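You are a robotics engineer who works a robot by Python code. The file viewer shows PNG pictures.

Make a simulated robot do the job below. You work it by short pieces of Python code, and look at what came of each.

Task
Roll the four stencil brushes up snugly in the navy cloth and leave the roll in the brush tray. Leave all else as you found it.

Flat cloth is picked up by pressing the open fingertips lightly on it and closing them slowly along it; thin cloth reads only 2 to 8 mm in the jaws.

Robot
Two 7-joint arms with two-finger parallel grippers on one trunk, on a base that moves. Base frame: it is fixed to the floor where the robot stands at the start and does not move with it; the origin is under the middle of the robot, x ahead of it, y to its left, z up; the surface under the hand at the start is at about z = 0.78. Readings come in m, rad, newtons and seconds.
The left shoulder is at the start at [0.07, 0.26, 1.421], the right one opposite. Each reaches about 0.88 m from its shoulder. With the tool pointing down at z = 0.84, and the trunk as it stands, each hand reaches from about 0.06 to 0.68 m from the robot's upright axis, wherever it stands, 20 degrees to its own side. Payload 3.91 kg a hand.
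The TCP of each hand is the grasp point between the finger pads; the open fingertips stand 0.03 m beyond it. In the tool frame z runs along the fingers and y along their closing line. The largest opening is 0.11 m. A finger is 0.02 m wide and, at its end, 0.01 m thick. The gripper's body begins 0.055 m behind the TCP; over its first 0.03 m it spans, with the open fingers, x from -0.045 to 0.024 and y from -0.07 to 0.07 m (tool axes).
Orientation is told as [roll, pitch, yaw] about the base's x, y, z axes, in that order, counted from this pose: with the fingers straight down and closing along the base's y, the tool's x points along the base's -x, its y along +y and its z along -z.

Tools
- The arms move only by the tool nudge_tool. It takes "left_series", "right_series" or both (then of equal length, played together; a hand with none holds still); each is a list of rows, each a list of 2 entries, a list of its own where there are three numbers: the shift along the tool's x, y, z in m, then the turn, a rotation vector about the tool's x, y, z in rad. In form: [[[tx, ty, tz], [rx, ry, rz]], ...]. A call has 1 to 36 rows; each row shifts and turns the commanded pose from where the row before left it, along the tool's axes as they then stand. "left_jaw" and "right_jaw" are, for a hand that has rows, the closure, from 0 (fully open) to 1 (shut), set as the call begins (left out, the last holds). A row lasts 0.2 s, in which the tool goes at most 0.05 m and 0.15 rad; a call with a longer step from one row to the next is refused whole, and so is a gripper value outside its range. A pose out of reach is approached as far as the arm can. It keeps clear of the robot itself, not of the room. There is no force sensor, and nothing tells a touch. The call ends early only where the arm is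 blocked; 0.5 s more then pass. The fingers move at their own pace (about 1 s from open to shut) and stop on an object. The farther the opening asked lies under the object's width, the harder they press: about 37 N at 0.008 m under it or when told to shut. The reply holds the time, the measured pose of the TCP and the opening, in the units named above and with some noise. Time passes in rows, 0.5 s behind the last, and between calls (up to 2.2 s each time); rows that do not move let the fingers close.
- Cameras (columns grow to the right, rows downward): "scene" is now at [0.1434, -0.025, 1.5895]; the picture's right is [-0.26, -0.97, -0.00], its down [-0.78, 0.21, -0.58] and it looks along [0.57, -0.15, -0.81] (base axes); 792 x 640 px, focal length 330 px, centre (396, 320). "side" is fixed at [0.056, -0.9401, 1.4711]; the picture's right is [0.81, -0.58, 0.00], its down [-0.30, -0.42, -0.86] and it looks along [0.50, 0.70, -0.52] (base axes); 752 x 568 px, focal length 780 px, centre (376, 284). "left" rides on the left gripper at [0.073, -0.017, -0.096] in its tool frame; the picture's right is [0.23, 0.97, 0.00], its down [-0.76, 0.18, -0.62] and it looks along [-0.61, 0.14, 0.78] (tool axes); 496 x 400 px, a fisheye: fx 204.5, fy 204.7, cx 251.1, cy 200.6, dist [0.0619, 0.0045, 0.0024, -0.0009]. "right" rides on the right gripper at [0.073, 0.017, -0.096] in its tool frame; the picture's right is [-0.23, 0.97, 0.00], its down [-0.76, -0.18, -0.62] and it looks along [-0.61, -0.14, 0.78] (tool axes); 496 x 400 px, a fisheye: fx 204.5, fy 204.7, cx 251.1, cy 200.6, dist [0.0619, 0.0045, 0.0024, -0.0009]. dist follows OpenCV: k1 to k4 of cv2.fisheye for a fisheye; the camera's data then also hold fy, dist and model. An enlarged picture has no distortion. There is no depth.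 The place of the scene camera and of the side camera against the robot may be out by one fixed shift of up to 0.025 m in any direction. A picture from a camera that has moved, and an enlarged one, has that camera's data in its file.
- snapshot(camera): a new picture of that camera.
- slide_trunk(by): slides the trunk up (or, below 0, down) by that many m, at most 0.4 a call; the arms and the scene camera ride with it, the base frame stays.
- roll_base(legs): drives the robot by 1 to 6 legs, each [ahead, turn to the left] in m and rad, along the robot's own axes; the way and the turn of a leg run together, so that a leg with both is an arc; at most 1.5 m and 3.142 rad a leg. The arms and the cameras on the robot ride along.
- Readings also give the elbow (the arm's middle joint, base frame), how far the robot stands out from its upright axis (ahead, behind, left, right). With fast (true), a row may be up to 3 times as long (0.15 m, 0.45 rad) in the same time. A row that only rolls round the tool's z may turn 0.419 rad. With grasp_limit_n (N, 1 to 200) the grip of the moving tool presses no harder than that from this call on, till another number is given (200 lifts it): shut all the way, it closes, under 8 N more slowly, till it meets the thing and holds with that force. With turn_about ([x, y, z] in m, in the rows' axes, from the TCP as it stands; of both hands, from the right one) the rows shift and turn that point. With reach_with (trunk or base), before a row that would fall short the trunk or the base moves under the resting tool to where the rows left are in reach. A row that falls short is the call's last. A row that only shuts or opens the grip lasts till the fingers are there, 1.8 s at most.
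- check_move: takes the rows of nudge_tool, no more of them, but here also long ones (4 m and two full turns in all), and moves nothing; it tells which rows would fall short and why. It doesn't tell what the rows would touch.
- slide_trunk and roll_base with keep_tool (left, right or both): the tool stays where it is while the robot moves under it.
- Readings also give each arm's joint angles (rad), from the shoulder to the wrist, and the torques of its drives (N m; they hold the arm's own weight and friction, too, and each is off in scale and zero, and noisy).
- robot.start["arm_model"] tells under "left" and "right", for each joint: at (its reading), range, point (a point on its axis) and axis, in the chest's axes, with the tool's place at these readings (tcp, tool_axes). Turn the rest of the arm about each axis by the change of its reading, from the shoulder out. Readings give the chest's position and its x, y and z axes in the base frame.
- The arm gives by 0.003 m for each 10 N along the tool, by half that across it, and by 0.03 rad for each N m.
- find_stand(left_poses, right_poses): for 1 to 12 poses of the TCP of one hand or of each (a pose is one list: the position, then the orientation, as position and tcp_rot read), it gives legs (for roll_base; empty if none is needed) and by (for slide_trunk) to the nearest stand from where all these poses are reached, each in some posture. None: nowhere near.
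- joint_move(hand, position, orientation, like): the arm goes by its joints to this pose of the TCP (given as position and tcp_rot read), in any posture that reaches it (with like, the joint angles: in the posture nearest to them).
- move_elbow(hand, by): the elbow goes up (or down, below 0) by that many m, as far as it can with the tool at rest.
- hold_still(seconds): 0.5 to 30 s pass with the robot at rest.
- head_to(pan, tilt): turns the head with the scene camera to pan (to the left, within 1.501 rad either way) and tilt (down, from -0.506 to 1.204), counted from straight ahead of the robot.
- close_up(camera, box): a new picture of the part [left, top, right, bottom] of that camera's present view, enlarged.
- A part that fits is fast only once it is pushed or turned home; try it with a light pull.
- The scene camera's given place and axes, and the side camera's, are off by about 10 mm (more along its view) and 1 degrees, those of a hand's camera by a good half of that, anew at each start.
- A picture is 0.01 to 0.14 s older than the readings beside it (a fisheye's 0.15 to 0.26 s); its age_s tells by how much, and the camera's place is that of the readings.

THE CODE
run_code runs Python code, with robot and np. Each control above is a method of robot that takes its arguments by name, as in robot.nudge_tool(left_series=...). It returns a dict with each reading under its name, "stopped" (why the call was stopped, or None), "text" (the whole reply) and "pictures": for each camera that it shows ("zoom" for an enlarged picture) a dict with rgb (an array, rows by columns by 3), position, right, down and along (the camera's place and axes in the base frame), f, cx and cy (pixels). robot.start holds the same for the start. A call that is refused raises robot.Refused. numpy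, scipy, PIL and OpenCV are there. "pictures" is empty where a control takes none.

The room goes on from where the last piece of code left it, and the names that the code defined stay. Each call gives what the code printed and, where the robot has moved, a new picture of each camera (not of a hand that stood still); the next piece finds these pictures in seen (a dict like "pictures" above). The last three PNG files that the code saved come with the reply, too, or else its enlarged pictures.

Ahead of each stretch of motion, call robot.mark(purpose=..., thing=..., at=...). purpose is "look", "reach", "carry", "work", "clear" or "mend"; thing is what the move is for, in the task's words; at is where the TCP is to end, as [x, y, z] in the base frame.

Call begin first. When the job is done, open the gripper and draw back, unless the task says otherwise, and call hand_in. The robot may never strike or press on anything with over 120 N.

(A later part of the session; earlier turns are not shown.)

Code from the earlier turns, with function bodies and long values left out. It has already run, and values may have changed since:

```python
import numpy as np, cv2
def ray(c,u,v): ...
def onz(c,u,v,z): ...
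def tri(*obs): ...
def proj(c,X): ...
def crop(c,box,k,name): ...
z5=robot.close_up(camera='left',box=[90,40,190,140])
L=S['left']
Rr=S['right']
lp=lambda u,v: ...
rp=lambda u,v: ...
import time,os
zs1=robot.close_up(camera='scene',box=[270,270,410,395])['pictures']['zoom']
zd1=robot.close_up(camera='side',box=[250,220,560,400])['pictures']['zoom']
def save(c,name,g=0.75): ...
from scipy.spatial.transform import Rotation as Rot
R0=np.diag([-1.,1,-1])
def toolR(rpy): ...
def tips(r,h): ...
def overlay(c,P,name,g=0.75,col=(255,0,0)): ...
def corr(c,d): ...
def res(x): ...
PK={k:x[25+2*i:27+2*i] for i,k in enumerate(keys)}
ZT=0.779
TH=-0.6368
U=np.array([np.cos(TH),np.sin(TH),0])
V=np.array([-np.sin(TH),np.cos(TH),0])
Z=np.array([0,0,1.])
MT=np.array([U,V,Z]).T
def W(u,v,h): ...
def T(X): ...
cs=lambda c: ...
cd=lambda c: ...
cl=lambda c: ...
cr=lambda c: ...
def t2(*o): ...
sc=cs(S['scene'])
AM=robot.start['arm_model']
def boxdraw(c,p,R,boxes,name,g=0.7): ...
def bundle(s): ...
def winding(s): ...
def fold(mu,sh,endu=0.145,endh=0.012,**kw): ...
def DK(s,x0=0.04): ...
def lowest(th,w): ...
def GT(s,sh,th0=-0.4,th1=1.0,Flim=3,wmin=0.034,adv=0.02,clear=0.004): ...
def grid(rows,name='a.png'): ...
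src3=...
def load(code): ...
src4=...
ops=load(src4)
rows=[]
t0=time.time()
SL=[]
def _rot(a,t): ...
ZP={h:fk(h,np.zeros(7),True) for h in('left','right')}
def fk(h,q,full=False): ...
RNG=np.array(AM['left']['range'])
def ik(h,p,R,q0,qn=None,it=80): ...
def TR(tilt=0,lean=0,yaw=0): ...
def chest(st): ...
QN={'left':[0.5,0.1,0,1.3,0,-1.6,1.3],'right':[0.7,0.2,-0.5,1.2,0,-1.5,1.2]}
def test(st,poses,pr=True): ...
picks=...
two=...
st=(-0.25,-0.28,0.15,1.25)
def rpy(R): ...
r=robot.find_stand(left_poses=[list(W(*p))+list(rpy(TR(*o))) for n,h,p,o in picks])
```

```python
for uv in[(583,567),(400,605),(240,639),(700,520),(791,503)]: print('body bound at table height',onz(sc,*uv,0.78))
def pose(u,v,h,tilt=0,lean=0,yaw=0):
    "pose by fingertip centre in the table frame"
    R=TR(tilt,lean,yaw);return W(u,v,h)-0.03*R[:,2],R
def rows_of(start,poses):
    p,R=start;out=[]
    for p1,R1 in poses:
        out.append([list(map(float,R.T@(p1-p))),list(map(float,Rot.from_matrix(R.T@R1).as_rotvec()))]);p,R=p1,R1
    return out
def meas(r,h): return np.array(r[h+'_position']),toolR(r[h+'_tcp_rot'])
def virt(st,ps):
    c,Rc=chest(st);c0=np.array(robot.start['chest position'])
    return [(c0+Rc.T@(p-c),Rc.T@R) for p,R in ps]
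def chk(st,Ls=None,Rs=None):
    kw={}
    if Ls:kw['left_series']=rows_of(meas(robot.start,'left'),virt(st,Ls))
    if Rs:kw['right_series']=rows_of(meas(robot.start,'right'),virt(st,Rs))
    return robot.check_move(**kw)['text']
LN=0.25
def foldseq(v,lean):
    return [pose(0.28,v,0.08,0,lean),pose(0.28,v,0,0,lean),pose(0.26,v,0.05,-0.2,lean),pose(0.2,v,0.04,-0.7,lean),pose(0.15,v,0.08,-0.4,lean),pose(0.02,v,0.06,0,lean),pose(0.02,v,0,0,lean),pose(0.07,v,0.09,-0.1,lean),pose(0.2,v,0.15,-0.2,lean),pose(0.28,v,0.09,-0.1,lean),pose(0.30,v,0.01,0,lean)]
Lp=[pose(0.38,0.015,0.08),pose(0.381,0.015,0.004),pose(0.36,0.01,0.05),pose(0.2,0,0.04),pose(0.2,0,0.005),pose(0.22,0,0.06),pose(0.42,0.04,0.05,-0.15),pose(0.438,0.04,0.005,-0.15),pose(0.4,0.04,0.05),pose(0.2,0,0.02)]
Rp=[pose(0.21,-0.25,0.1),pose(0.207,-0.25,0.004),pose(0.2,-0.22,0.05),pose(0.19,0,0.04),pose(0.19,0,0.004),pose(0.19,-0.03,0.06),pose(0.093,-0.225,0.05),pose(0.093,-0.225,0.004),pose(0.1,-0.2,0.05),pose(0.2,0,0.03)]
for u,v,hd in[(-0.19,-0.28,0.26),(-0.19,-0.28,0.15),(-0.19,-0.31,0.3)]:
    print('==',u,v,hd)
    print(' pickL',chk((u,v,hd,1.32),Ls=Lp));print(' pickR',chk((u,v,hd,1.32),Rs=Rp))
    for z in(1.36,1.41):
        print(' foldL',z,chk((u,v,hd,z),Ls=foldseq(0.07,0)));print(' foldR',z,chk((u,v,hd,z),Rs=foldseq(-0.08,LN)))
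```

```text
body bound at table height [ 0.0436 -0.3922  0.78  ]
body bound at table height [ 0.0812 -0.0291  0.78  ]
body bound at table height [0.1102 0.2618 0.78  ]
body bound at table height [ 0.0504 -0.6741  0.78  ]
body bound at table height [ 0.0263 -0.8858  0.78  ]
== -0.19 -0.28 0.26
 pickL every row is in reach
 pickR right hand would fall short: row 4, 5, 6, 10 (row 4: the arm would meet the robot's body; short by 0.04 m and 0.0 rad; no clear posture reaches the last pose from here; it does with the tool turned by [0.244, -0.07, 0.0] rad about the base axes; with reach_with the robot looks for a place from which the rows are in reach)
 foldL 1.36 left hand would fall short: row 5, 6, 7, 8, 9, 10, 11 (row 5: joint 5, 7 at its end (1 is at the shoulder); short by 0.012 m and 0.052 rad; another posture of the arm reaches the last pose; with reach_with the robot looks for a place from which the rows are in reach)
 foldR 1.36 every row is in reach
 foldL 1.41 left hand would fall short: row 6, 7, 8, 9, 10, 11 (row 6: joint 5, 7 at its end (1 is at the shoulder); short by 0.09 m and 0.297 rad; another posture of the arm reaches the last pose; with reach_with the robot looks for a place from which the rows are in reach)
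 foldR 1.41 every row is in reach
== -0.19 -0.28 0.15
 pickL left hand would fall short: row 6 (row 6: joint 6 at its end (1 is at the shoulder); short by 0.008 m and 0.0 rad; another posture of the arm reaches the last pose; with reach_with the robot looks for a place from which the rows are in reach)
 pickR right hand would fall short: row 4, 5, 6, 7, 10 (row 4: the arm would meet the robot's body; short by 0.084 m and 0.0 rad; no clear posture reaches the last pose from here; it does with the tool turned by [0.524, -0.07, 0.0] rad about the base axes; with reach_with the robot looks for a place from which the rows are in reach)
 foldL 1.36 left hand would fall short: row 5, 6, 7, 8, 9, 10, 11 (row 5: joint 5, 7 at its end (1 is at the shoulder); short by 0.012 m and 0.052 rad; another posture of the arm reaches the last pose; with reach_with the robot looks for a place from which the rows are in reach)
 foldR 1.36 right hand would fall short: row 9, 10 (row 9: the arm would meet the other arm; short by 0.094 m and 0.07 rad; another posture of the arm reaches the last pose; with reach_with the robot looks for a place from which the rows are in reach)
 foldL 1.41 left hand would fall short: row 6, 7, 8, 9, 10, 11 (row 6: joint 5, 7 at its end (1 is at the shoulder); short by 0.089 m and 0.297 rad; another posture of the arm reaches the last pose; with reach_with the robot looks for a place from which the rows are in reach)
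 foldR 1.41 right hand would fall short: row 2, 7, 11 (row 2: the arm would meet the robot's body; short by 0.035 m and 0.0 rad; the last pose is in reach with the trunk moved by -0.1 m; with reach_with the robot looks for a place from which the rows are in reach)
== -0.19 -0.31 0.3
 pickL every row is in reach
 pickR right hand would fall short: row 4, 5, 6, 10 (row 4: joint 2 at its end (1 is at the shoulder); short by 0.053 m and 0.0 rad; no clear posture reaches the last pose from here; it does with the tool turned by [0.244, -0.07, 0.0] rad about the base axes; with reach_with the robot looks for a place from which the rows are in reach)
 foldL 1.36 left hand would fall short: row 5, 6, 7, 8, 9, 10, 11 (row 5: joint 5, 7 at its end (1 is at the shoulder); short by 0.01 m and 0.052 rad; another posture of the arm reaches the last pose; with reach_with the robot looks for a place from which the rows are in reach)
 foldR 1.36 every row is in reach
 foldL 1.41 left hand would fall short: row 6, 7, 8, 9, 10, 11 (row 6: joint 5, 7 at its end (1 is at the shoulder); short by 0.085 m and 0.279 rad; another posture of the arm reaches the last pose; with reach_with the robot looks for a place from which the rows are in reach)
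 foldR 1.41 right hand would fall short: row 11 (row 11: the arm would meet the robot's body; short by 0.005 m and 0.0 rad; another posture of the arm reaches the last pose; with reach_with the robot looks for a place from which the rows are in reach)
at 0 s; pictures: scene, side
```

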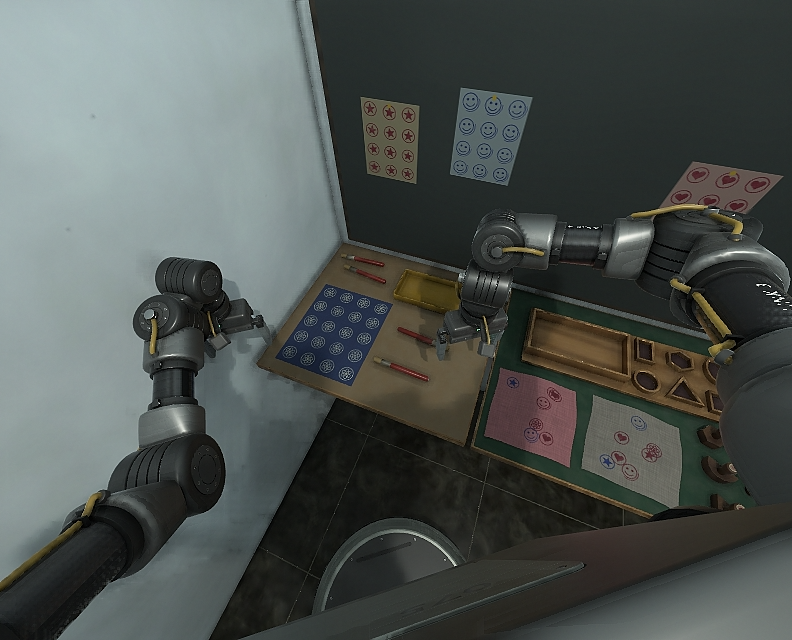

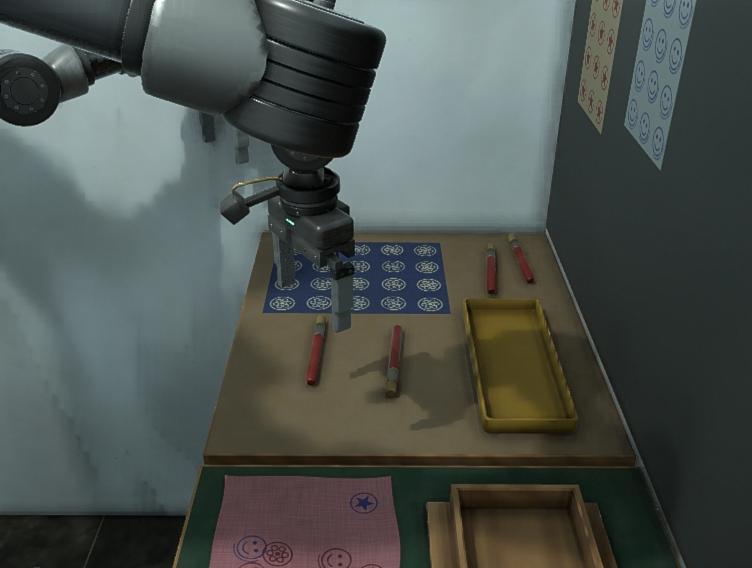

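```python
st0=(*T([0,0,0])[:2],-TH)
def poseL(u,v,h,tilt=0,lean=0,yaw=0):
    p,R=pose(u,v,h,tilt,lean,yaw);return p,R@np.diag([-1.,-1,1])
for z,ln,gv in[(1.27,0.45,-0.05),(1.24,0.35,-0.045),(1.22,0.3,-0.04),(1.2,0.2,-0.04)]:
    Rp=[pose(0.205,-0.25+gv,0.05,0,ln),pose(0.205,-0.25+gv,0.006,0,ln),pose(0.21,-0.24,0.05,0,ln),pose(0.21,gv,0.03,0,ln),pose(0.21,gv,0.006,0,ln),pose(0.2,gv-0.03,0.05,0,ln),pose(0.093,-0.225+gv,0.05,0,ln),pose(0.093,-0.225+gv,0.006,0,ln),pose(0.1,-0.2,0.05,0,ln),pose(0.175,gv,0.03,0,ln),pose(0.175,gv,0.006,0,ln),pose(0.175,-0.1,0.04,0,0.1),pose(0.175,-0.1,0.0),pose(0.165,-0.38,0)]
    print(z,ln,chk((*st0,z),Rs=Rp))
vc=-0.28
def fseq(P,v):
    return [P(0.27,v,0.08),P(0.27,v,0),P(0.25,v,0.05,-0.2),P(0.19,v,0.04,-0.7),P(0.14,v,0.08,-0.4),P(0.01,v,0.06),P(0.01,v,0),P(0.06,v,0.09),P(0.18,v,0.15),P(0.26,v,0.09),P(0.28,v,0.01)]
Lp=[pose(0.355,-0.196,0.12,0,0,-1.6),poseL(0.38,0.015,0.05),poseL(0.381,0.015,0.004),poseL(0.34,0.0,0.05),poseL(0.18,vc,0.05),poseL(0.18,vc,0.016),poseL(0.22,vc+0.03,0.06),poseL(0.42,0.03,0.05,-0.15),poseL(0.438,0.03,0.005,-0.15),poseL(0.38,0.02,0.05),poseL(0.18,vc,0.05),poseL(0.18,vc,0.02)]
for u,v,hd in[(-0.20,-0.352,-0.06),(-0.24,-0.37,0.0),(-0.28,-0.38,0.0)]:
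  for z in(1.32,1.38):
    print('==',u,v,hd,z)
    print(' pickL',chk((u,v,hd,z),Ls=Lp))
    print(' fold',chk((u,v,hd,z),Ls=[pose(0.3,-0.15,0.12,0,0,-1.6)]+fseq(poseL,vc+0.07),Rs=[pose(0.25,-0.45,0.12,0,0,-0.5)]+fseq(pose,vc-0.07)))
```

```text
1.27 0.45 right hand would fall short: row 5, 13 (row 5: joint 3 at its end (1 is at the shoulder); short by 0.009 m and 0.0 rad; another posture of the arm reaches the last pose; with reach_with the robot looks for a place from which the rows are in reach)
1.24 0.35 right hand would fall short: row 5, 13 (row 5: joint 3 at its end (1 is at the shoulder); short by 0.025 m and 0.0 rad; another posture of the arm reaches the last pose; with reach_with the robot looks for a place from which the rows are in reach)
1.22 0.3 right hand would fall short: row 4, 5, 13 (row 4: joint 3 at its end (1 is at the shoulder); short by 0.011 m and 0.0 rad; another posture of the arm reaches the last pose; with reach_with the robot looks for a place from which the rows are in reach)
1.2 0.2 right hand would fall short: row 4, 5, 6, 10, 11, 13 (row 4: joint 3 at its end (1 is at the shoulder); short by 0.034 m and 0.0 rad; another posture of the arm reaches the last pose; with reach_with the robot looks for a place from which the rows are in reach)
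== -0.2 -0.352 -0.06 1.32
 pickL left hand would fall short: row 1, 2, 3, 4, 5, 6, 7, 8, 9, 10, 11, 12 (row 1: the arm would meet the robot's body; short by 0.054 m and 0.035 rad; another posture of the arm reaches the last pose; with reach_with the robot looks for a place from which the rows are in reach)
 fold left hand would fall short: row 1, 2, 3, 4, 5, 6, 7, 8, 9, 10, 11, 12 (row 1: the arm would meet the robot's body; short by 0.103 m and 0.017 rad; another posture of the arm reaches the last pose; with reach_with the robot looks for a place from which the rows are in reach)
right hand would fall short: row 5 (row 5: joint 2, 5 at its end (1 is at the shoulder); short by 0.007 m and 0.052 rad; another posture of the arm reaches the last pose; with reach_with the robot looks for a place from which the rows are in reach)
== -0.2 -0.352 -0.06 1.38
 pickL left hand would fall short: row 2, 3, 4, 5, 6, 7, 8, 9, 10, 11, 12 (row 2: the arm would meet the robot's body; short by 0.21 m and 1.449 rad; another posture of the arm reaches the last pose; with reach_with the robot looks for a place from which the rows are in reach)
 fold left hand would fall short: row 1, 2, 3, 4, 5, 6, 7, 8, 9, 10, 11, 12 (row 1: the arm would meet the robot's body; short by 0.079 m and 0.017 rad; another posture of the arm reaches the last pose; with reach_with the robot looks for a place from which the rows are in reach)
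== -0.24 -0.37 0.0 1.32
 pickL left hand would fall short: row 1, 2, 3, 4, 5, 6, 7, 8, 9, 10, 11, 12 (row 1: the arm would meet the robot's body; short by 0.021 m and 0.017 rad; another posture of the arm reaches the last pose; with reach_with the robot looks for a place from which the rows are in reach)
 fold left hand would fall short: row 1, 2, 3, 4, 5, 6, 7, 8, 9, 10, 11, 12 (row 1: the arm would meet the robot's body; short by 0.067 m and 0.017 rad; another posture of the arm reaches the last pose; with reach_with the robot looks for a place from which the rows are in reach)
== -0.24 -0.37 0.0 1.38
 pickL left hand would fall short: row 9 (row 9: joint 3 at its end (1 is at the shoulder); short by 0.025 m and 0.0 rad; another posture of the arm reaches the last pose; with reach_with the robot looks for a place from which the rows are in reach)
 fold left hand would fall short: row 1, 2, 3, 4, 5, 6, 7, 8, 9, 10, 11, 12 (row 1: the arm would meet the robot's body; short by 0.019 m and 0.0 rad; another posture of the arm reaches the last pose; with reach_with the robot looks for a place from which the rows are in reach)
== -0.28 -0.38 0.0 1.32
 pickL left hand would fall short: row 5, 9 (row 5: the arm would meet the robot's body; short by 0.147 m and 0.0 rad; another posture of the arm reaches the last pose; with reach_with the robot looks for a place from which the rows are in reach)
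 fold left hand would fall short: row 1, 2, 3, 4, 5, 6, 7, 8, 9, 10, 11, 12 (row 1: the arm would meet the robot's body; short by 0.035 m and 0.017 rad; another posture of the arm reaches the last pose; with reach_with the robot looks for a place from which the rows are in reach)
== -0.28 -0.38 0.0 1.38
 pickL left hand would fall short: row 3, 8, 9, 10 (row 3: the arm is stretched; short by 0.042 m and 0.0 rad; another posture of the arm reaches the last pose; with reach_with the robot looks for a place from which the rows are in reach)
 fold left hand would fall short: row 2, 3, 4, 5, 6, 7, 8, 9, 10, 11, 12 (row 2: the arm would meet the robot's body; short by 0.068 m and 1.344 rad; another posture of the arm reaches the last pose; with reach_with the robot looks for a place from which the rows are in reach)
right hand would fall short: row 3, 12 (row 3: joint 2, 3 at its end (1 is at the shoulder); short by 0.028 m and 0.0 rad; the last pose is in reach with the trunk moved by -0.1 m; with reach_with the robot looks for a place from which the rows are in reach)
at 0 s; pictures: scene, side
```

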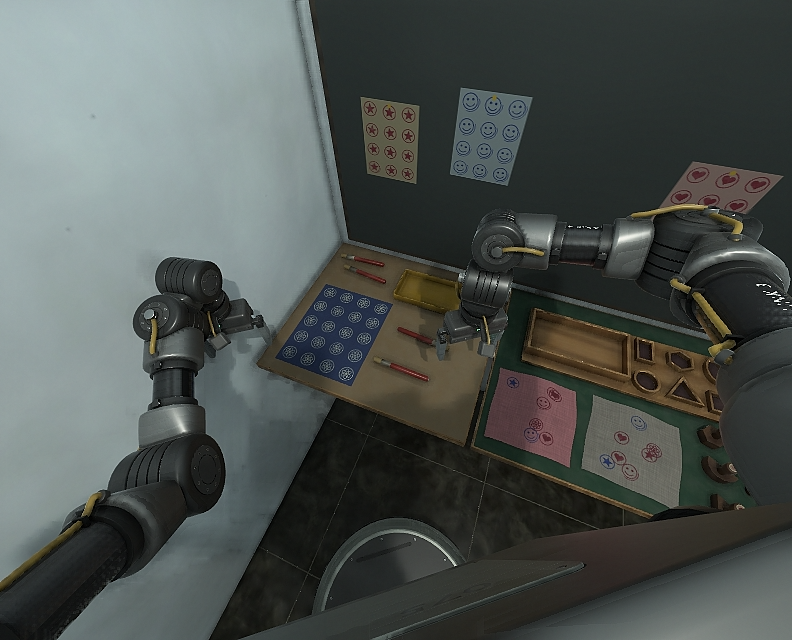

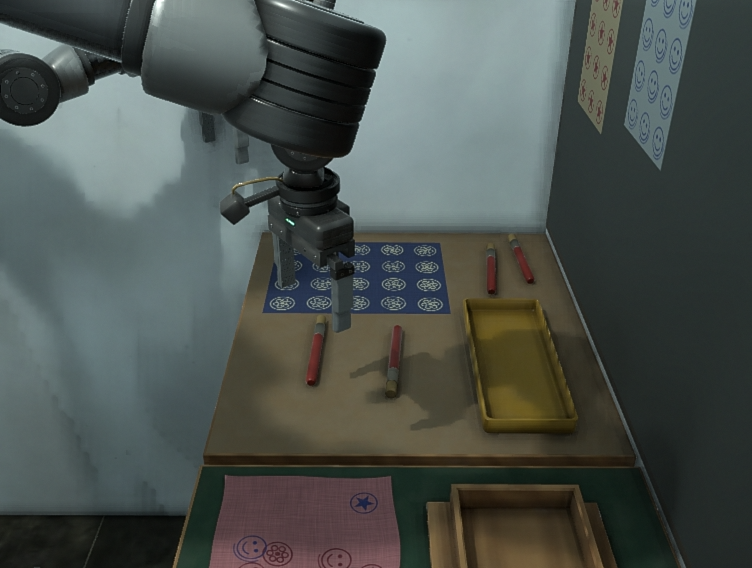

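```python
from scipy.spatial.transform import Slerp
def track(h,q,st,ps,names=None,k0=0.0,pr=True,wts=None):
    c,Rc=chest(st);q=np.array(q,float);out=[];mid=RNG.mean(1);half=(RNG[:,1]-RNG[:,0])/2;mxv=-9
    for i,(p1,R1) in enumerate(ps):
        p1=Rc.T@(p1-c);R1=Rc.T@R1;p0,R0_=fk(h,q);rv=Rot.from_matrix(R1@R0_.T).as_rotvec()
        n=int(max(np.linalg.norm(p1-p0)/0.01,np.linalg.norm(rv)/0.03))+1
        for k in range(n):
            f=(k+1)/n;p=p0+(p1-p0)*f;R=Rot.from_rotvec(rv*f).as_matrix()@R0_
            for it in range(4):
                pc,Rcur,P,Ax=fk(h,q,True);e=np.r_[p-pc,0.3*Rot.from_matrix(R@Rcur.T).as_rotvec()]
                J=np.vstack([np.cross(Ax,pc-P).T,0.3*Ax.T]);act=np.ones(7)
                for _ in range(2):
                    Ja=J*act;Ji=Ja.T@np.linalg.inv(Ja@Ja.T+1e-4*np.eye(6));dq=Ji@e+act*((np.eye(7)-Ji@Ja)@(k0*(mid-q)/half**2))
                    act=act*((q+dq>RNG[:,0])&(q+dq<RNG[:,1]))
                q=np.clip(q+dq,RNG[:,0],RNG[:,1])
            mxv=max(mxv,T(c+Rc@P[3])[1])
        pc,_,P,_=fk(h,q,True);out.append(q.copy())
        if pr:print(i+1,'err %.3f'%np.linalg.norm(pc-p1),np.round(q,2),'elbow',np.round(T(c+Rc@P[3]),2),'w5',np.round(T(c+Rc@P[4]),2))
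    return out,mxv
qL0=robot.start['left_joint angles'];qR0=robot.start['right_joint angles']
for k0 in(0,0.01):
    print('foldL',k0);track('left',qL0,(-0.19,-0.28,0.26,1.41),foldseq(0.07,0),k0=k0)
print('R');z,ln,gv=(1.24,0.35,-0.045)
Rp=[pose(0.205,-0.25+gv,0.05,0,ln),pose(0.205,-0.25+gv,0.006,0,ln),pose(0.21,-0.24,0.05,0,ln),pose(0.21,gv,0.03,0,ln),pose(0.21,gv,0.006,0,ln),pose(0.2,gv-0.03,0.05,0,ln),pose(0.093,-0.225+gv,0.05,0,ln),pose(0.093,-0.225+gv,0.006,0,ln),pose(0.1,-0.2,0.05,0,ln),pose(0.175,gv,0.03,0,ln),pose(0.175,gv,0.006,0,ln),pose(0.175,-0.1,0.04,0,0.1),pose(0.175,-0.1,0.0),pose(0.165,-0.38,0)]
track('right',qR0,(*st0,z),Rp)
```

```text
foldL 0
1 err 0.000 [ 0.37 -0.03 -0.11  1.33  0.09 -1.71  1.33] elbow [-0.03  0.02  0.29] w5 [0.21 0.05 0.29]
2 err 0.000 [ 0.39 -0.05 -0.08  1.04  0.08 -1.43  1.33] elbow [-0.02  0.01  0.29] w5 [0.21 0.05 0.23]
3 err 0.000 [ 0.19 -0.06 -0.02  1.48  0.05 -1.48  1.28] elbow [-0.09 -0.01  0.27] w5 [0.14 0.05 0.26]
4 err 0.000 [-0.12 -0.29  0.5   1.71 -0.52 -0.9   1.22] elbow [-0.18 -0.11  0.26] w5 [-0.02  0.05  0.21]
5 err 0.000 [-0.14 -0.27  0.39  1.95 -0.4  -1.4   1.26] elbow [-0.19 -0.1   0.26] w5 [-0.01  0.05  0.27]
6 err 0.000 [-0.28 -0.16  0.31  2.04 -0.4  -1.74  1.36] elbow [-0.25 -0.08  0.26] w5 [-0.05  0.05  0.27]
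7 err 0.000 [-0.29 -0.05  0.21  1.84 -0.39 -1.54  1.48] elbow [-0.26 -0.04  0.26] w5 [-0.06  0.06  0.22]
8 err 0.000 [-0.19 -0.2   0.32  2.07 -0.4  -1.76  1.33] elbow [-0.21 -0.09  0.26] w5 [-0.02  0.05  0.29]
9 err 0.000 [ 0.11 -0.17  0.21  1.94 -0.38 -1.84  1.45] elbow [-0.11 -0.05  0.26] w5 [0.09 0.06 0.33]
10 err 0.000 [ 0.32 -0.05  0.04  1.44 -0.35 -1.67  1.63] elbow [-0.04  0.01  0.28] w5 [0.18 0.07 0.29]
11 err 0.000 [ 0.47 -0.   -0.1   0.96 -0.27 -1.42  1.67] elbow [0.   0.04 0.31] w5 [0.22 0.08 0.24]
foldL 0.01
1 err 0.000 [ 0.37 -0.03 -0.15  1.33  0.25 -1.71  1.22] elbow [-0.02  0.02  0.29] w5 [0.21 0.04 0.29]
2 err 0.000 [ 0.4  -0.07 -0.08  1.03  0.21 -1.43  1.2 ] elbow [-0.01  0.01  0.29] w5 [0.21 0.04 0.23]
3 err 0.000 [ 0.19 -0.07 -0.03  1.48  0.19 -1.47  1.15] elbow [-0.08 -0.01  0.27] w5 [0.15 0.04 0.26]
4 err 0.000 [-0.09 -0.36  0.59  1.71 -0.54 -0.92  1.13] elbow [-0.17 -0.12  0.27] w5 [-0.01  0.04  0.21]
5 err 0.000 [-0.14 -0.28  0.38  1.96 -0.32 -1.4   1.18] elbow [-0.19 -0.11  0.26] w5 [-0.01  0.04  0.27]
6 err 0.000 [-0.3  -0.1   0.21  2.04 -0.2  -1.73  1.28] elbow [-0.26 -0.06  0.26] w5 [-0.05  0.05  0.27]
7 err 0.000 [-0.3  -0.04  0.15  1.84 -0.16 -1.54  1.32] elbow [-0.27 -0.04  0.26] w5 [-0.06  0.05  0.22]
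8 err 0.000 [-0.22 -0.09  0.15  2.07 -0.09 -1.75  1.23] elbow [-0.23 -0.05  0.26] w5 [-0.02  0.04  0.29]
9 err 0.000 [ 0.09 -0.05  0.01  1.94  0.01 -1.83  1.29] elbow [-0.12 -0.01  0.26] w5 [0.09 0.05 0.33]
10 err 0.000 [ 0.31 -0.04 -0.07  1.45  0.05 -1.66  1.34] elbow [-0.05  0.01  0.28] w5 [0.18 0.05 0.29]
11 err 0.000 [ 0.45 -0.05 -0.09  0.97  0.07 -1.43  1.34] elbow [0.   0.02 0.3 ] w5 [0.23 0.05 0.24]
R
1 err 0.000 [ 1.28  0.75 -1.53  1.46 -1.04 -0.09  1.27] elbow [ 0.13 -0.61  0.38] w5 [ 0.21 -0.4   0.33]
2 err 0.000 [ 1.21  0.72 -1.56  1.37 -0.96 -0.1   1.2 ] elbow [ 0.13 -0.61  0.35] w5 [ 0.21 -0.4   0.28]
3 err 0.000 [ 1.31  0.61 -1.54  1.29 -1.05 -0.07  1.26] elbow [ 0.13 -0.56  0.38] w5 [ 0.22 -0.34  0.33]
4 err 0.003 [ 1.35 -0.15 -2.57  0.23 -0.44  0.8   1.79] elbow [ 0.01 -0.32  0.35] w5 [ 0.15 -0.15  0.28]
5 err 0.053 [ 1.2  -0.23 -2.57  0.03 -0.48  0.92  1.7 ] elbow [-0.03 -0.31  0.31] w5 [ 0.12 -0.15  0.24]
6 err 0.000 [ 1.35 -0.16 -1.87  0.03 -1.04  0.45  1.  ] elbow [-0.   -0.31  0.37] w5 [ 0.17 -0.16  0.33]
7 err 0.130 [ 1.29 -0.09 -2.08  0.03 -1.27  0.73  0.85] elbow [ 0.01 -0.33  0.34] w5 [ 0.2  -0.2   0.29]
8 err 0.104 [ 1.23  0.02 -1.43  0.03 -1.34  0.16  0.56] elbow [ 0.04 -0.36  0.34] w5 [ 0.23 -0.25  0.26]
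9 err 0.086 [ 1.29  0.04 -0.89  0.03 -1.37 -0.33  0.44] elbow [ 0.05 -0.36  0.38] w5 [ 0.25 -0.26  0.3 ]
10 err 0.000 [ 1.22 -0.11 -0.46  0.1  -0.87 -0.75  0.17] elbow [ 0.02 -0.33  0.36] w5 [ 0.18 -0.19  0.27]
11 err 0.000 [ 1.16 -0.12 -0.3   0.11 -0.7  -0.84 -0.04] elbow [ 0.02 -0.34  0.34] w5 [ 0.17 -0.19  0.24]
12 err 0.000 [ 1.28 -0.11 -0.49  0.04 -0.99 -0.96  0.26] elbow [ 0.03 -0.33  0.38] w5 [ 0.19 -0.19  0.3 ]
13 err 0.000 [ 1.14 -0.17 -0.19  0.16 -0.38 -1.28 -0.33] elbow [ 0.   -0.33  0.33] w5 [ 0.15 -0.17  0.24]
14 err 0.000 [ 0.36  0.02  0.21  1.65 -0.14 -2.01 -1.01] elbow [-0.1  -0.51  0.12] w5 [ 0.11 -0.42  0.19]
at 0 s; pictures: none, as the robot has not moved
```

```python
import re
def short(t):
    if t.startswith('every'):return 'OK'
    return ' | '.join(re.sub(r'\(1 is at the shoulder\)','',x.split(';')[0].replace('hand would fall short','')+';'+x.split(';')[1]) for x in t.split('\n'))
def fseq(P,v,t=-0.5):
    return [P(0.27,v,0.08),P(0.27,v,0),P(0.25,v,0.05,-0.2),P(0.19,v,0.04,t),P(0.14,v,0.08,-0.3),P(0.01,v,0.06),P(0.01,v,0),P(0.06,v,0.09),P(0.18,v,0.15),P(0.26,v,0.09),P(0.28,v,0.01)]
vc=-0.17
for u,v,hd in[(-0.22,-0.36,0.15),(-0.27,-0.37,0.15),(-0.32,-0.38,0.15),(-0.27,-0.39,0.28)]:
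  for z in(1.34,1.40):
    print('==',u,v,hd,z)
    print('  L-',short(chk((u,v,hd,z),Ls=fseq(pose,vc+0.07))))
    print('  L+',short(chk((u,v,hd,z),Ls=[pose(0.3,-0.06,0.12,0,0,-1.6)]+fseq(poseL,vc+0.07))))
    print('  R',short(chk((u,v,hd,z),Rs=fseq(pose,vc-0.07))))
```

```text
== -0.22 -0.36 0.15 1.34
  L- left : row 8, 9, 10 (row 8: joint 6 at its end ; short by 0.025 m and 0.0 rad
  L+ left : row 1, 2, 3, 4, 5, 6, 7, 8, 9, 10, 11, 12 (row 1: the arm would meet the robot's body; short by 0.036 m and 0.122 rad
  R OK
== -0.22 -0.36 0.15 1.4
  L- left : row 9 (row 9: joint 6 at its end ; short by 0.052 m and 0.0 rad
  L+ left : row 2, 3, 4, 5, 6, 7, 8, 9, 10, 11, 12 (row 2: the arm would meet the robot's body; short by 0.062 m and 1.484 rad
  R right : row 2, 11 (row 2: the arm would meet the robot's body; short by 0.024 m and 0.0 rad
== -0.27 -0.37 0.15 1.34
  L- left : row 8, 9, 10 (row 8: joint 6 at its end ; short by 0.031 m and 0.0 rad
  L+ left : row 1, 2, 3, 4, 5, 6, 7, 8, 9, 10, 11, 12 (row 1: the arm would meet the robot's body; short by 0.008 m and 0.052 rad
  R right : row 2, 11 (row 2: joint 2 at its end ; short by 0.035 m and 0.0 rad
== -0.27 -0.37 0.15 1.4
  L- left : row 9 (row 9: joint 6 at its end ; short by 0.018 m and 0.0 rad
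  L+ OK
  R right : row 1, 2, 3, 11 (row 1: joint 2 at its end ; short by 0.006 m and 0.017 rad
== -0.32 -0.38 0.15 1.34
  L- left : row 8, 9, 10 (row 8: joint 6 at its end ; short by 0.028 m and 0.0 rad
  L+ OK
  R right : row 1, 2, 3, 10, 11 (row 1: joint 2, 3 at its end ; short by 0.021 m and 0.07 rad
== -0.32 -0.38 0.15 1.4
  L- OK
  L+ left : row 12 (row 12: joint 3 at its end ; short by 0.021 m and 0.0 rad
  R right : row 1, 2, 3, 10, 11 (row 1: joint 2, 3 at its end ; short by 0.043 m and 0.157 rad
== -0.27 -0.39 0.28 1.34
  L- left : row 8, 9, 10 (row 8: joint 6 at its end ; short by 0.029 m and 0.0 rad
  L+ left : row 6, 9, 10, 11 (row 6: the arm would meet the robot's body; short by 0.027 m and 0.087 rad
  R OK
== -0.27 -0.39 0.28 1.4
  L- OK
  L+ left : row 12 (row 12: joint 3 at its end ; short by 0.008 m and 0.0 rad
  R right : row 2, 11 (row 2: the arm would meet the robot's body; short by 0.04 m and 0.0 rad
at 0 s; pictures: scene, side
```

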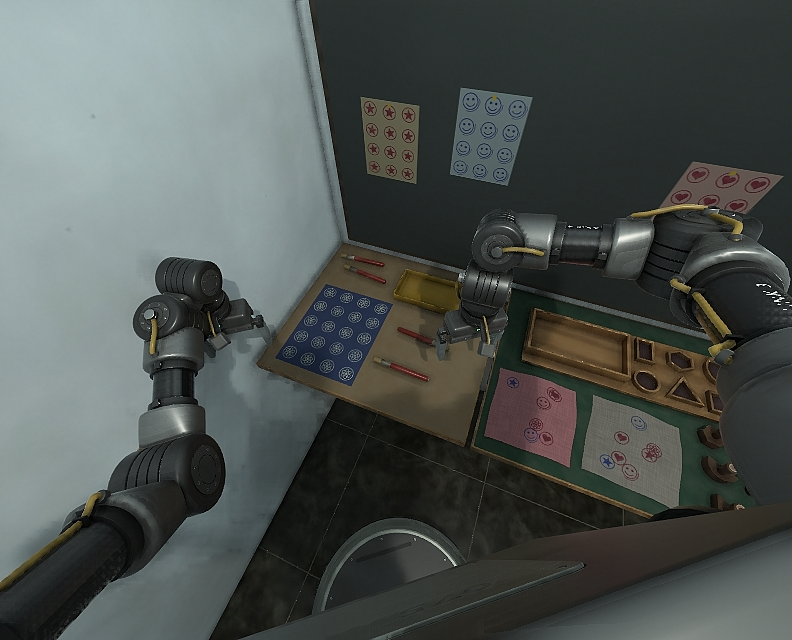

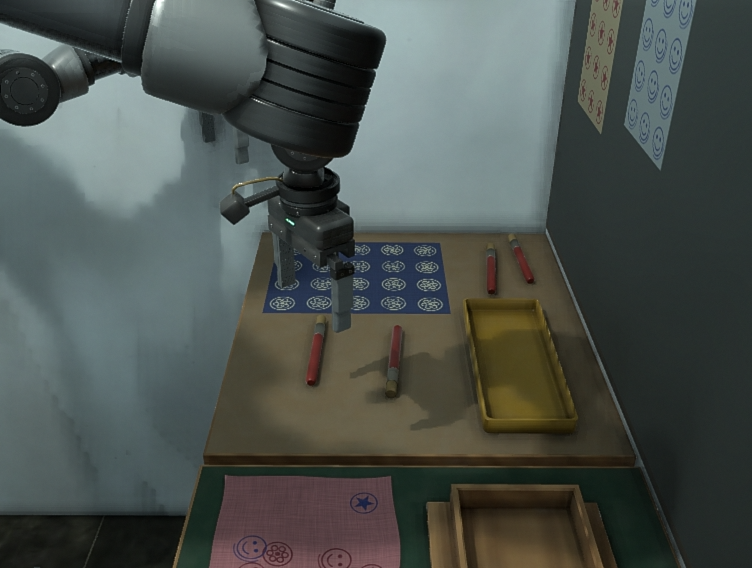

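```python
def Rpick(ln,gv): return [pose(0.205,-0.25+gv,0.05,0,ln),pose(0.205,-0.25+gv,0.006,0,ln),pose(0.21,-0.24,0.04,0,ln),pose(0.21,gv,0.03,0,ln),pose(0.21,gv,0.006,0,ln),pose(0.2,gv-0.03,0.04,0,ln),pose(0.093,-0.225+gv,0.04,0,ln),pose(0.093,-0.225+gv,0.006,0,ln),pose(0.1,-0.2,0.04,0,ln),pose(0.175,gv,0.03,0,ln),pose(0.175,gv,0.006,0,ln),pose(0.175,-0.1,0.04,0,ln),pose(0.175,-0.105,0.0,0,0.1),pose(0.165,-0.275,0,0,0.1)]
def Lpick(P,t=-0.15): return [P(0.38,0.015,0.06,t),P(0.381,0.015,0.005,t),P(0.35,0.01,0.04,t),P(0.2,0,0.04,t),P(0.2,0,0.016,t),P(0.22,0,0.045,t),P(0.42,0.03,0.04,t),P(0.438,0.03,0.005,t),P(0.4,0.03,0.04,t),P(0.2,-0.02,0.04,t),P(0.2,-0.02,0.02,t)]
def fseq(P,v,t=-0.5):
    return [P(0.27,v,0.06),P(0.27,v,0),P(0.25,v,0.05,-0.2),P(0.19,v,0.04,t),P(0.14,v,0.07,-0.3),P(0.01,v,0.04),P(0.01,v,0),P(0.06,v,0.07,-0.25),P(0.18,v,0.12,-0.35),P(0.26,v,0.07,-0.2),P(0.28,v,0.01)]
for u,v,hd in[(-0.22,-0.35,0.2),(-0.22,-0.33,0.22),(-0.20,-0.34,0.24)]:
    print('==',u,v,hd)
    for z in(1.27,1.30):
        print(z,' Lp',short(chk((u,v,hd,z),Ls=Lpick(pose))));print(z,' Rp',short(chk((u,v,hd,z),Rs=Rpick(0.3,-0.04))))
    for z in(1.34,1.37):
        print(z,' Lf',short(chk((u,v,hd,z),Ls=fseq(pose,-0.14+0.075))));print(z,' Rf',short(chk((u,v,hd,z),Rs=fseq(pose,-0.14-0.075))))
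```

```text
== -0.22 -0.35 0.2
1.27  Lp OK
1.27  Rp right : row 4, 5, 10, 11, 12, 13 (row 4: the arm would meet the other arm; short by 0.026 m and 0.0 rad
1.3  Lp OK
1.3  Rp right : row 4, 5, 10, 11, 13 (row 4: the arm would meet the robot's body; short by 0.018 m and 0.0 rad
1.34  Lf OK
1.34  Rf right : row 8 (row 8: the arm would meet the robot's body; short by 0.018 m and 0.052 rad
1.37  Lf OK
1.37  Rf right : row 8 (row 8: the arm would meet the robot's body; short by 0.02 m and 0.07 rad
== -0.22 -0.33 0.22
1.27  Lp OK
1.27  Rp right : row 10, 11 (row 10: the arm would meet the other arm; short by 0.007 m and 0.0 rad
1.3  Lp OK
1.3  Rp OK
1.34  Lf OK
1.34  Rf OK
1.37  Lf OK
1.37  Rf OK
== -0.2 -0.34 0.24
1.27  Lp OK
1.27  Rp right : row 10, 11 (row 10: the arm would meet the other arm; short by 0.015 m and 0.0 rad
1.3  Lp OK
1.3  Rp right : row 10 (row 10: the arm would meet the other arm; short by 0.007 m and 0.0 rad
1.34  Lf OK
1.34  Rf right : row 8 (row 8: the arm would meet the robot's body; short by 0.027 m and 0.087 rad
1.37  Lf OK
1.37  Rf right : row 8 (row 8: the arm would meet the robot's body; short by 0.017 m and 0.052 rad
at 0 s; pictures: scene, side
```

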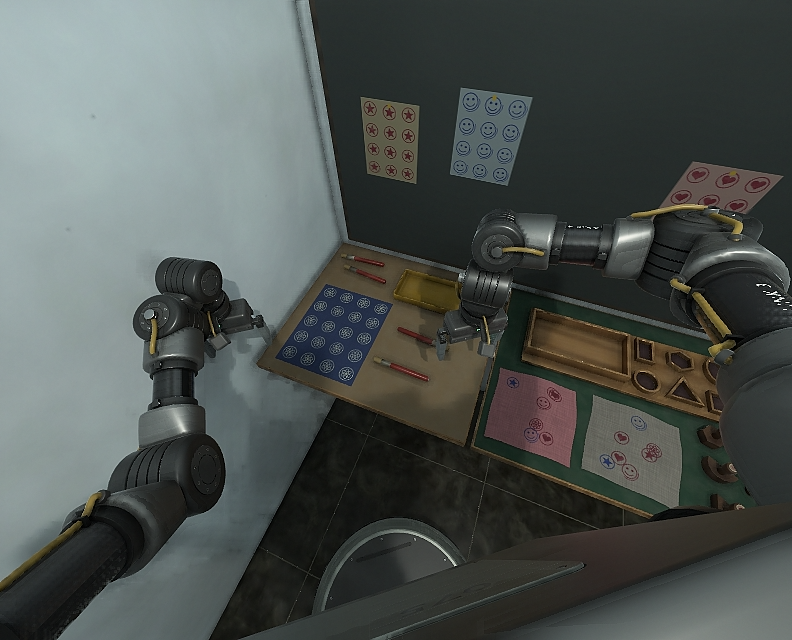

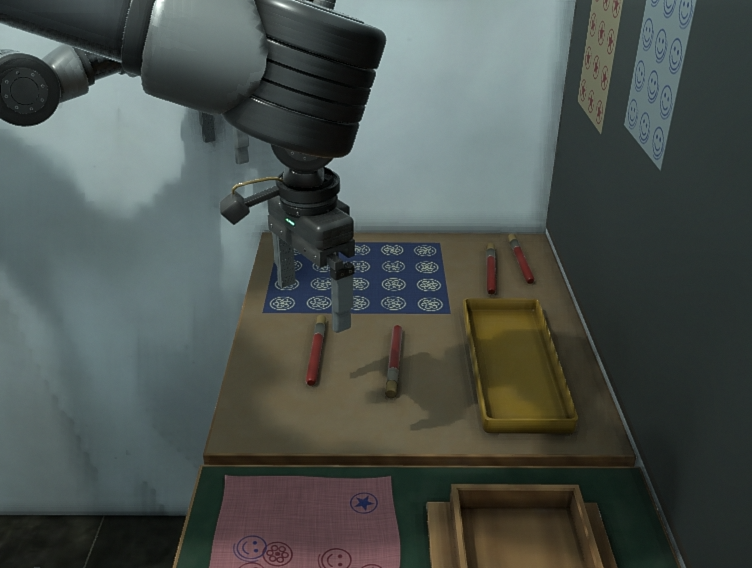

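```python
from scipy.interpolate import PchipInterpolator
last=robot.start
def par(r,h):
    "measured pose -> (u,v,h,tilt,lean,yaw) of the fingertip centre"
    p,R=meas(r,h);tip=T(p+0.03*R[:,2])
    if h=='left':R=R@np.diag([-1.,-1,1])
    M=MT.T@R@np.array([-V,-U,-Z])@MT
    yaw,tilt,lean=Rot.from_matrix(M).as_euler('ZYX')
    return np.r_[tip,tilt,lean,yaw]
PF={'left':poseL,'right':pose}
def show(r):
    for h in('left','right'):
        print(h[0],np.round(par(r,h),4),'w',r[h+'_width'],'elb',np.round(T(r[h+'_elbow']),2),'q',np.round(r[h+'_joint angles'],2))
    print('t',r['t'],'stopped',r['stopped'],'chest',np.round(T(r['chest position']),3))
def curve(start,wps,speed=0.22,wspeed=0.6):
    P=[np.array(start,float)];ts=[0]
    for w in wps:
        w=list(w);sp=speed
        if len(w)==7:sp=w.pop()
        w=np.array(w+[0]*(6-len(w)),float);d=w-P[-1]
        ts.append(ts[-1]+max((np.linalg.norm(d[:3])+0.03*np.linalg.norm(d[3:5]))/sp,np.linalg.norm(d[3:])/wspeed,0.05));P.append(w)
    return PchipInterpolator(np.array(ts)/ts[-1],np.array(P)),ts[-1]
def ease(x,n):
    a=min(0.5,1.5/n);x=np.asarray(x,float)
    return np.where(x<a,x*x/(2*a),np.where(x>1-a,(1-a)-(1-x)**2/(2*a),x-a/2))/(1-a)
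def plan(left=None,right=None,speed=0.22,wait=0,start=None,**kw):
    C={h:curve((start or {}).get(h,par(last,h)),w,speed,**kw) for h,w in(('left',left),('right',right)) if w is not None}
    n=max(2,int(np.ceil(max(c[1] for c in C.values())/0.2))+1)
    while True:
        out={}
        for h,(f,_) in C.items():
            out[h+'_series']=[[[0,0,0],[0,0,0]]]*wait+rows_of(PF[h](*f(0)),[PF[h](*f(x)) for x in ease(np.arange(1,n+1)/n,n)])
        a=np.array([r for s in out.values() for r in s])
        if np.linalg.norm(a[:,0],axis=1).max()<0.049 and np.linalg.norm(a[:,1],axis=1).max()<0.148:break
        n+=1
    return out
jaw=lambda w:float(np.clip(1-w/0.11,0,1))
def move(left=None,right=None,lw=None,rw=None,lim=None,check=True,**kw):
    global last
    s=plan(left,right,**kw);n=len(next(iter(s.values())))
    assert n<=36,n
    if check:
        t=robot.check_move(**s)['text']
        if not t.startswith('every'):raise RuntimeError(t)
    if lw is not None:s['left_jaw']=jaw(lw)
    if rw is not None:s['right_jaw']=jaw(rw)
    if lim is not None:s['grasp_limit_n']=lim
    last=robot.nudge_tool(**s);print('rows',n);show(last);return last
def grip(lw=None,rw=None,lim=None,n=1):
    global last
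    s={}
    for h,w in(('left',lw),('right',rw)):
        if w is not None:s[h+'_series']=[[[0,0,0],[0,0,0]]]*n;s[h+'_jaw']=jaw(w)
    if lim is not None:s['grasp_limit_n']=lim
    last=robot.nudge_tool(**s);show(last);return last
def mark(purpose,thing,u,v,h): robot.mark(purpose=purpose,thing=thing,at=[float(a) for a in W(u,v,h+0.03)])
show(last)
mark('reach','stencil brush',0.328,-0.013,0.19)
last=robot.roll_base(legs=[[0,-0.065],[0.247,-0.352]])
print(last['text']);show(last)
```

```text
l [-0.0748  0.0867  0.1913 -0.001  -0.001   2.2086] w 0.1102 elb [-0.33 -0.07  0.35] q [ 0.59 -0.12  0.08  1.28 -0.45 -1.9   0.43]
r [ 0.1042 -0.3757  0.1818  0.002   0.     -0.934 ] w 0.1103 elb [ 0.12 -0.6   0.52] q [ 1.18  0.71 -1.54  1.72 -1.39 -0.33  2.55]
t 0.0 stopped None chest [-0.447 -0.425  0.642]
t: 2.7
left_position: [0.8667, -0.1233, 0.9996]
left_tcp_rot: [0.0, 0.001, -0.409]
left_width: 0.1102
left_joint angles: [0.595, -0.12, 0.073, 1.279, -0.449, -1.901, 0.433]
left_joint torques: [20.38, -1.89, -1.98, 8.32, 0.01, -0.16, -0.1]
left_elbow: [0.603, 0.0189, 1.1276]
right_position: [0.5571, -0.5106, 0.9888]
right_tcp_rot: [0.0, 0.004, -0.411]
right_width: 0.1103
right_joint angles: [1.173, 0.707, -1.534, 1.723, -1.389, -0.33, 2.552]
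right_joint torques: [17.84, 3.14, 6.28, 3.43, -0.17, 0.26, 0.07]
right_elbow: [0.369, -0.6386, 1.3016]
trunk travel left (down, up): [-0.931, 0.009]
robot x, y, heading: [0.236, -0.0572, -0.411]
stands out: [0.657, 0.284, 0.323, 0.553]
chest position: [0.2382, -0.0582, 1.4207]
chest axes: [[0.9173, -0.3982, -0.002], [0.3982, 0.9173, 0.0009], [0.0015, -0.0016, 1.0]]
head pan, tilt: [-0.26, 0.946]
l [ 0.323  -0.0091  0.1906  0.      0.001   1.7986] w 0.1102 elb [ 0.03 -0.05  0.35] q [ 0.6  -0.12  0.07  1.28 -0.45 -1.9   0.43]
r [ 0.3043 -0.5047  0.1798  0.     -0.004  -1.345 ] w 0.1103 elb [ 0.23 -0.72  0.52] q [ 1.17  0.71 -1.53  1.72 -1.39 -0.33  2.55]
t 2.7 stopped None chest [-0.221 -0.331  0.642]
at 3 s; pictures: scene, right, left, side
```

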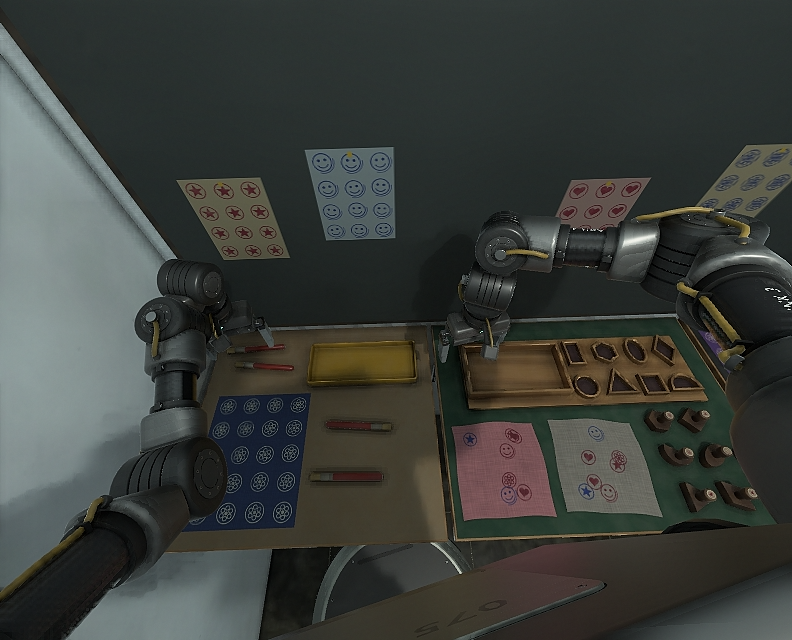

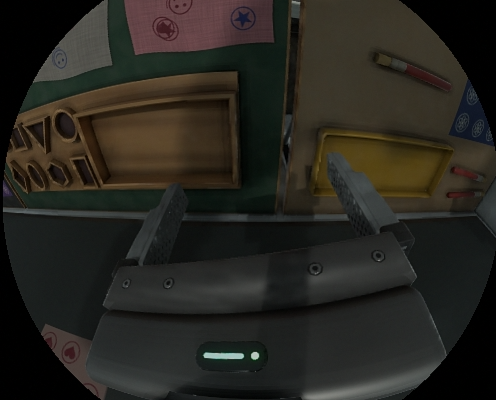

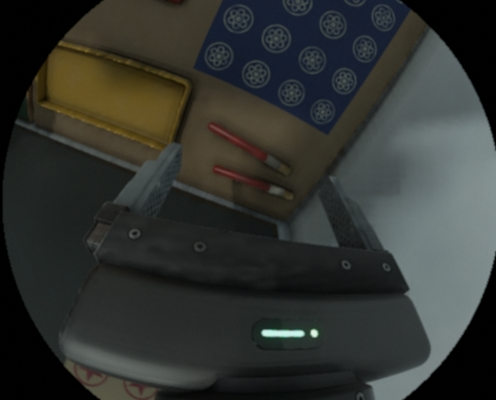

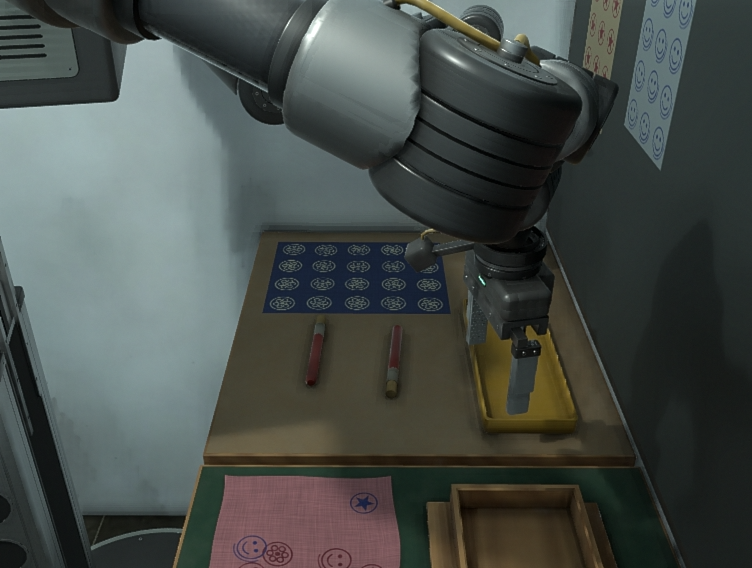

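```python
S1=dict(seen)
zl1=robot.close_up(camera='left',box=[180,10,350,180])['pictures']['zoom']
zs3=robot.close_up(camera='scene',box=[170,320,440,550])['pictures']['zoom']
BR={'b1':((0.0913,-0.305),(0.095,-0.144)),'b2':((0.2135,-0.170),(0.201,-0.329)),'b3':((0.372,-0.065),(0.3895,0.0955)),'b4':((0.4425,-0.029),(0.4337,0.131))}
KP=[np.r_[p,ZT] for p in PK.values()]+[W(*e,0.0075) for b in BR.values() for e in b]
overlay(cl(zl1),KP,'a.png');overlay(cs(zs3),KP,'b.png')
for X in[W(0.5026,0.157,0)]:print(proj(cl(S1['left']),X))
print(robot.check_move(**plan(left=[(0.375,0.015,0.18,-0.1,0,-0.109)],right=[(0.204,-0.295,0.18,0,0.3,-0.078)]))['text'])
```

```text
[284.4378 219.9723]
every row is in reach
at 3 s; pictures: scene, side, a.png, b.png
```

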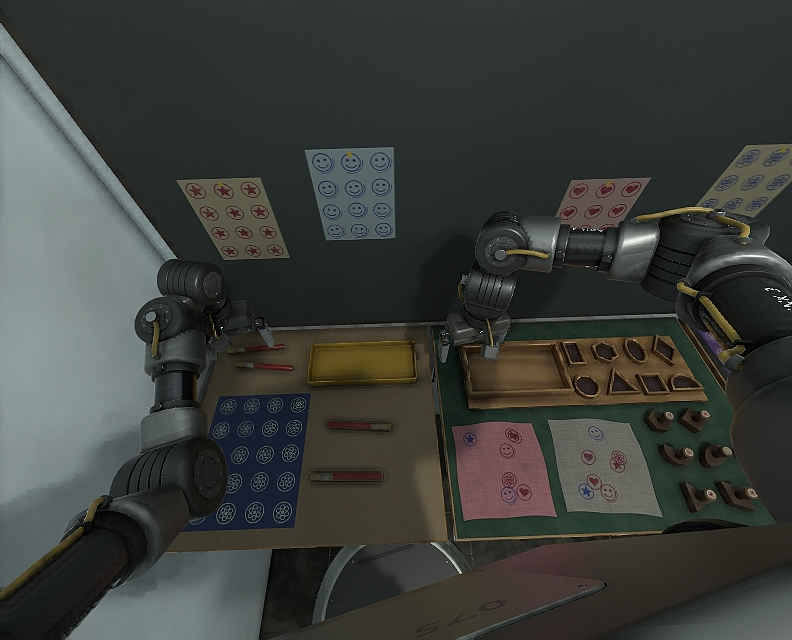

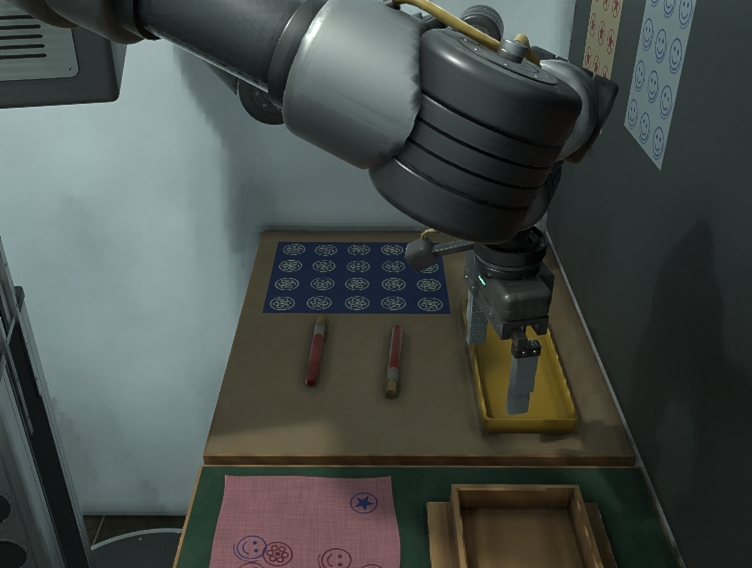

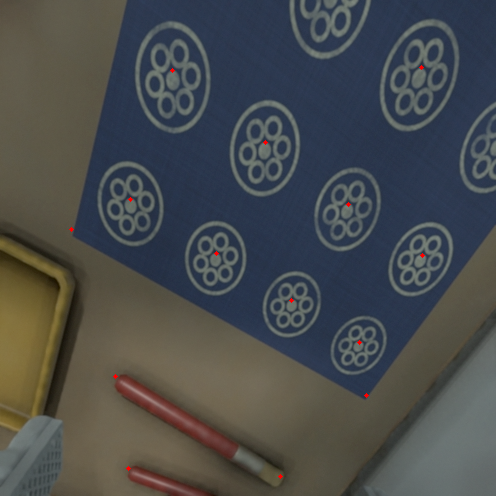

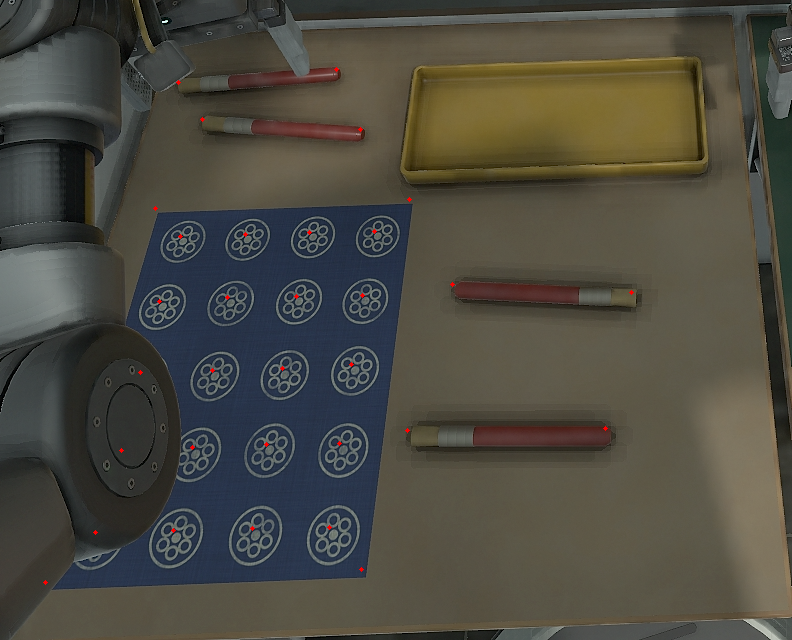

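```python
VIEWS=[('scene',zs1),('side',zd1),('left',L),('left',z5['pictures']['zoom']),('right',Rr),('left',S1['left']),('left',zl1),('scene1',zs3),('right',S1['right'])]
mark('reach','stencil brush',0.375,0.015,0.06)
r=move(left=[(0.375,0.015,0.18,-0.1,0,-0.109)],right=[(0.204,-0.295,0.18,0,0.3,-0.078)],lw=0.034,rw=0.04,wspeed=0.7,check=False)
print({k:v['age_s'] for k,v in r['pictures'].items()})
for h in('left','right'):VIEWS.append((h,robot.snapshot(camera=h)['pictures'][h]))
VIEWS.append(('left',robot.close_up(camera='left',box=[50,60,230,240])['pictures']['zoom']))
VIEWS.append(('right',robot.close_up(camera='right',box=[130,120,310,300])['pictures']['zoom']))
```

```text
rows 15
l [ 0.3745  0.0158  0.181  -0.103   0.001  -0.1135] w 0.0333 elb [0.08 0.03 0.43] q [ 0.87  0.06 -0.07  0.76 -1.24 -1.44 -0.66]
r [ 0.2011 -0.2929  0.1802 -0.0019  0.298  -0.0736] w 0.04 elb [ 0.26 -0.6   0.51] q [ 1.22  0.39 -1.76  1.91 -1.04 -0.47  1.67]
t 6.8 stopped None chest [-0.223 -0.331  0.642]
{}
at 7 s; pictures: scene, right, left, side, 117_zoom.png, 118_zoom.png
```

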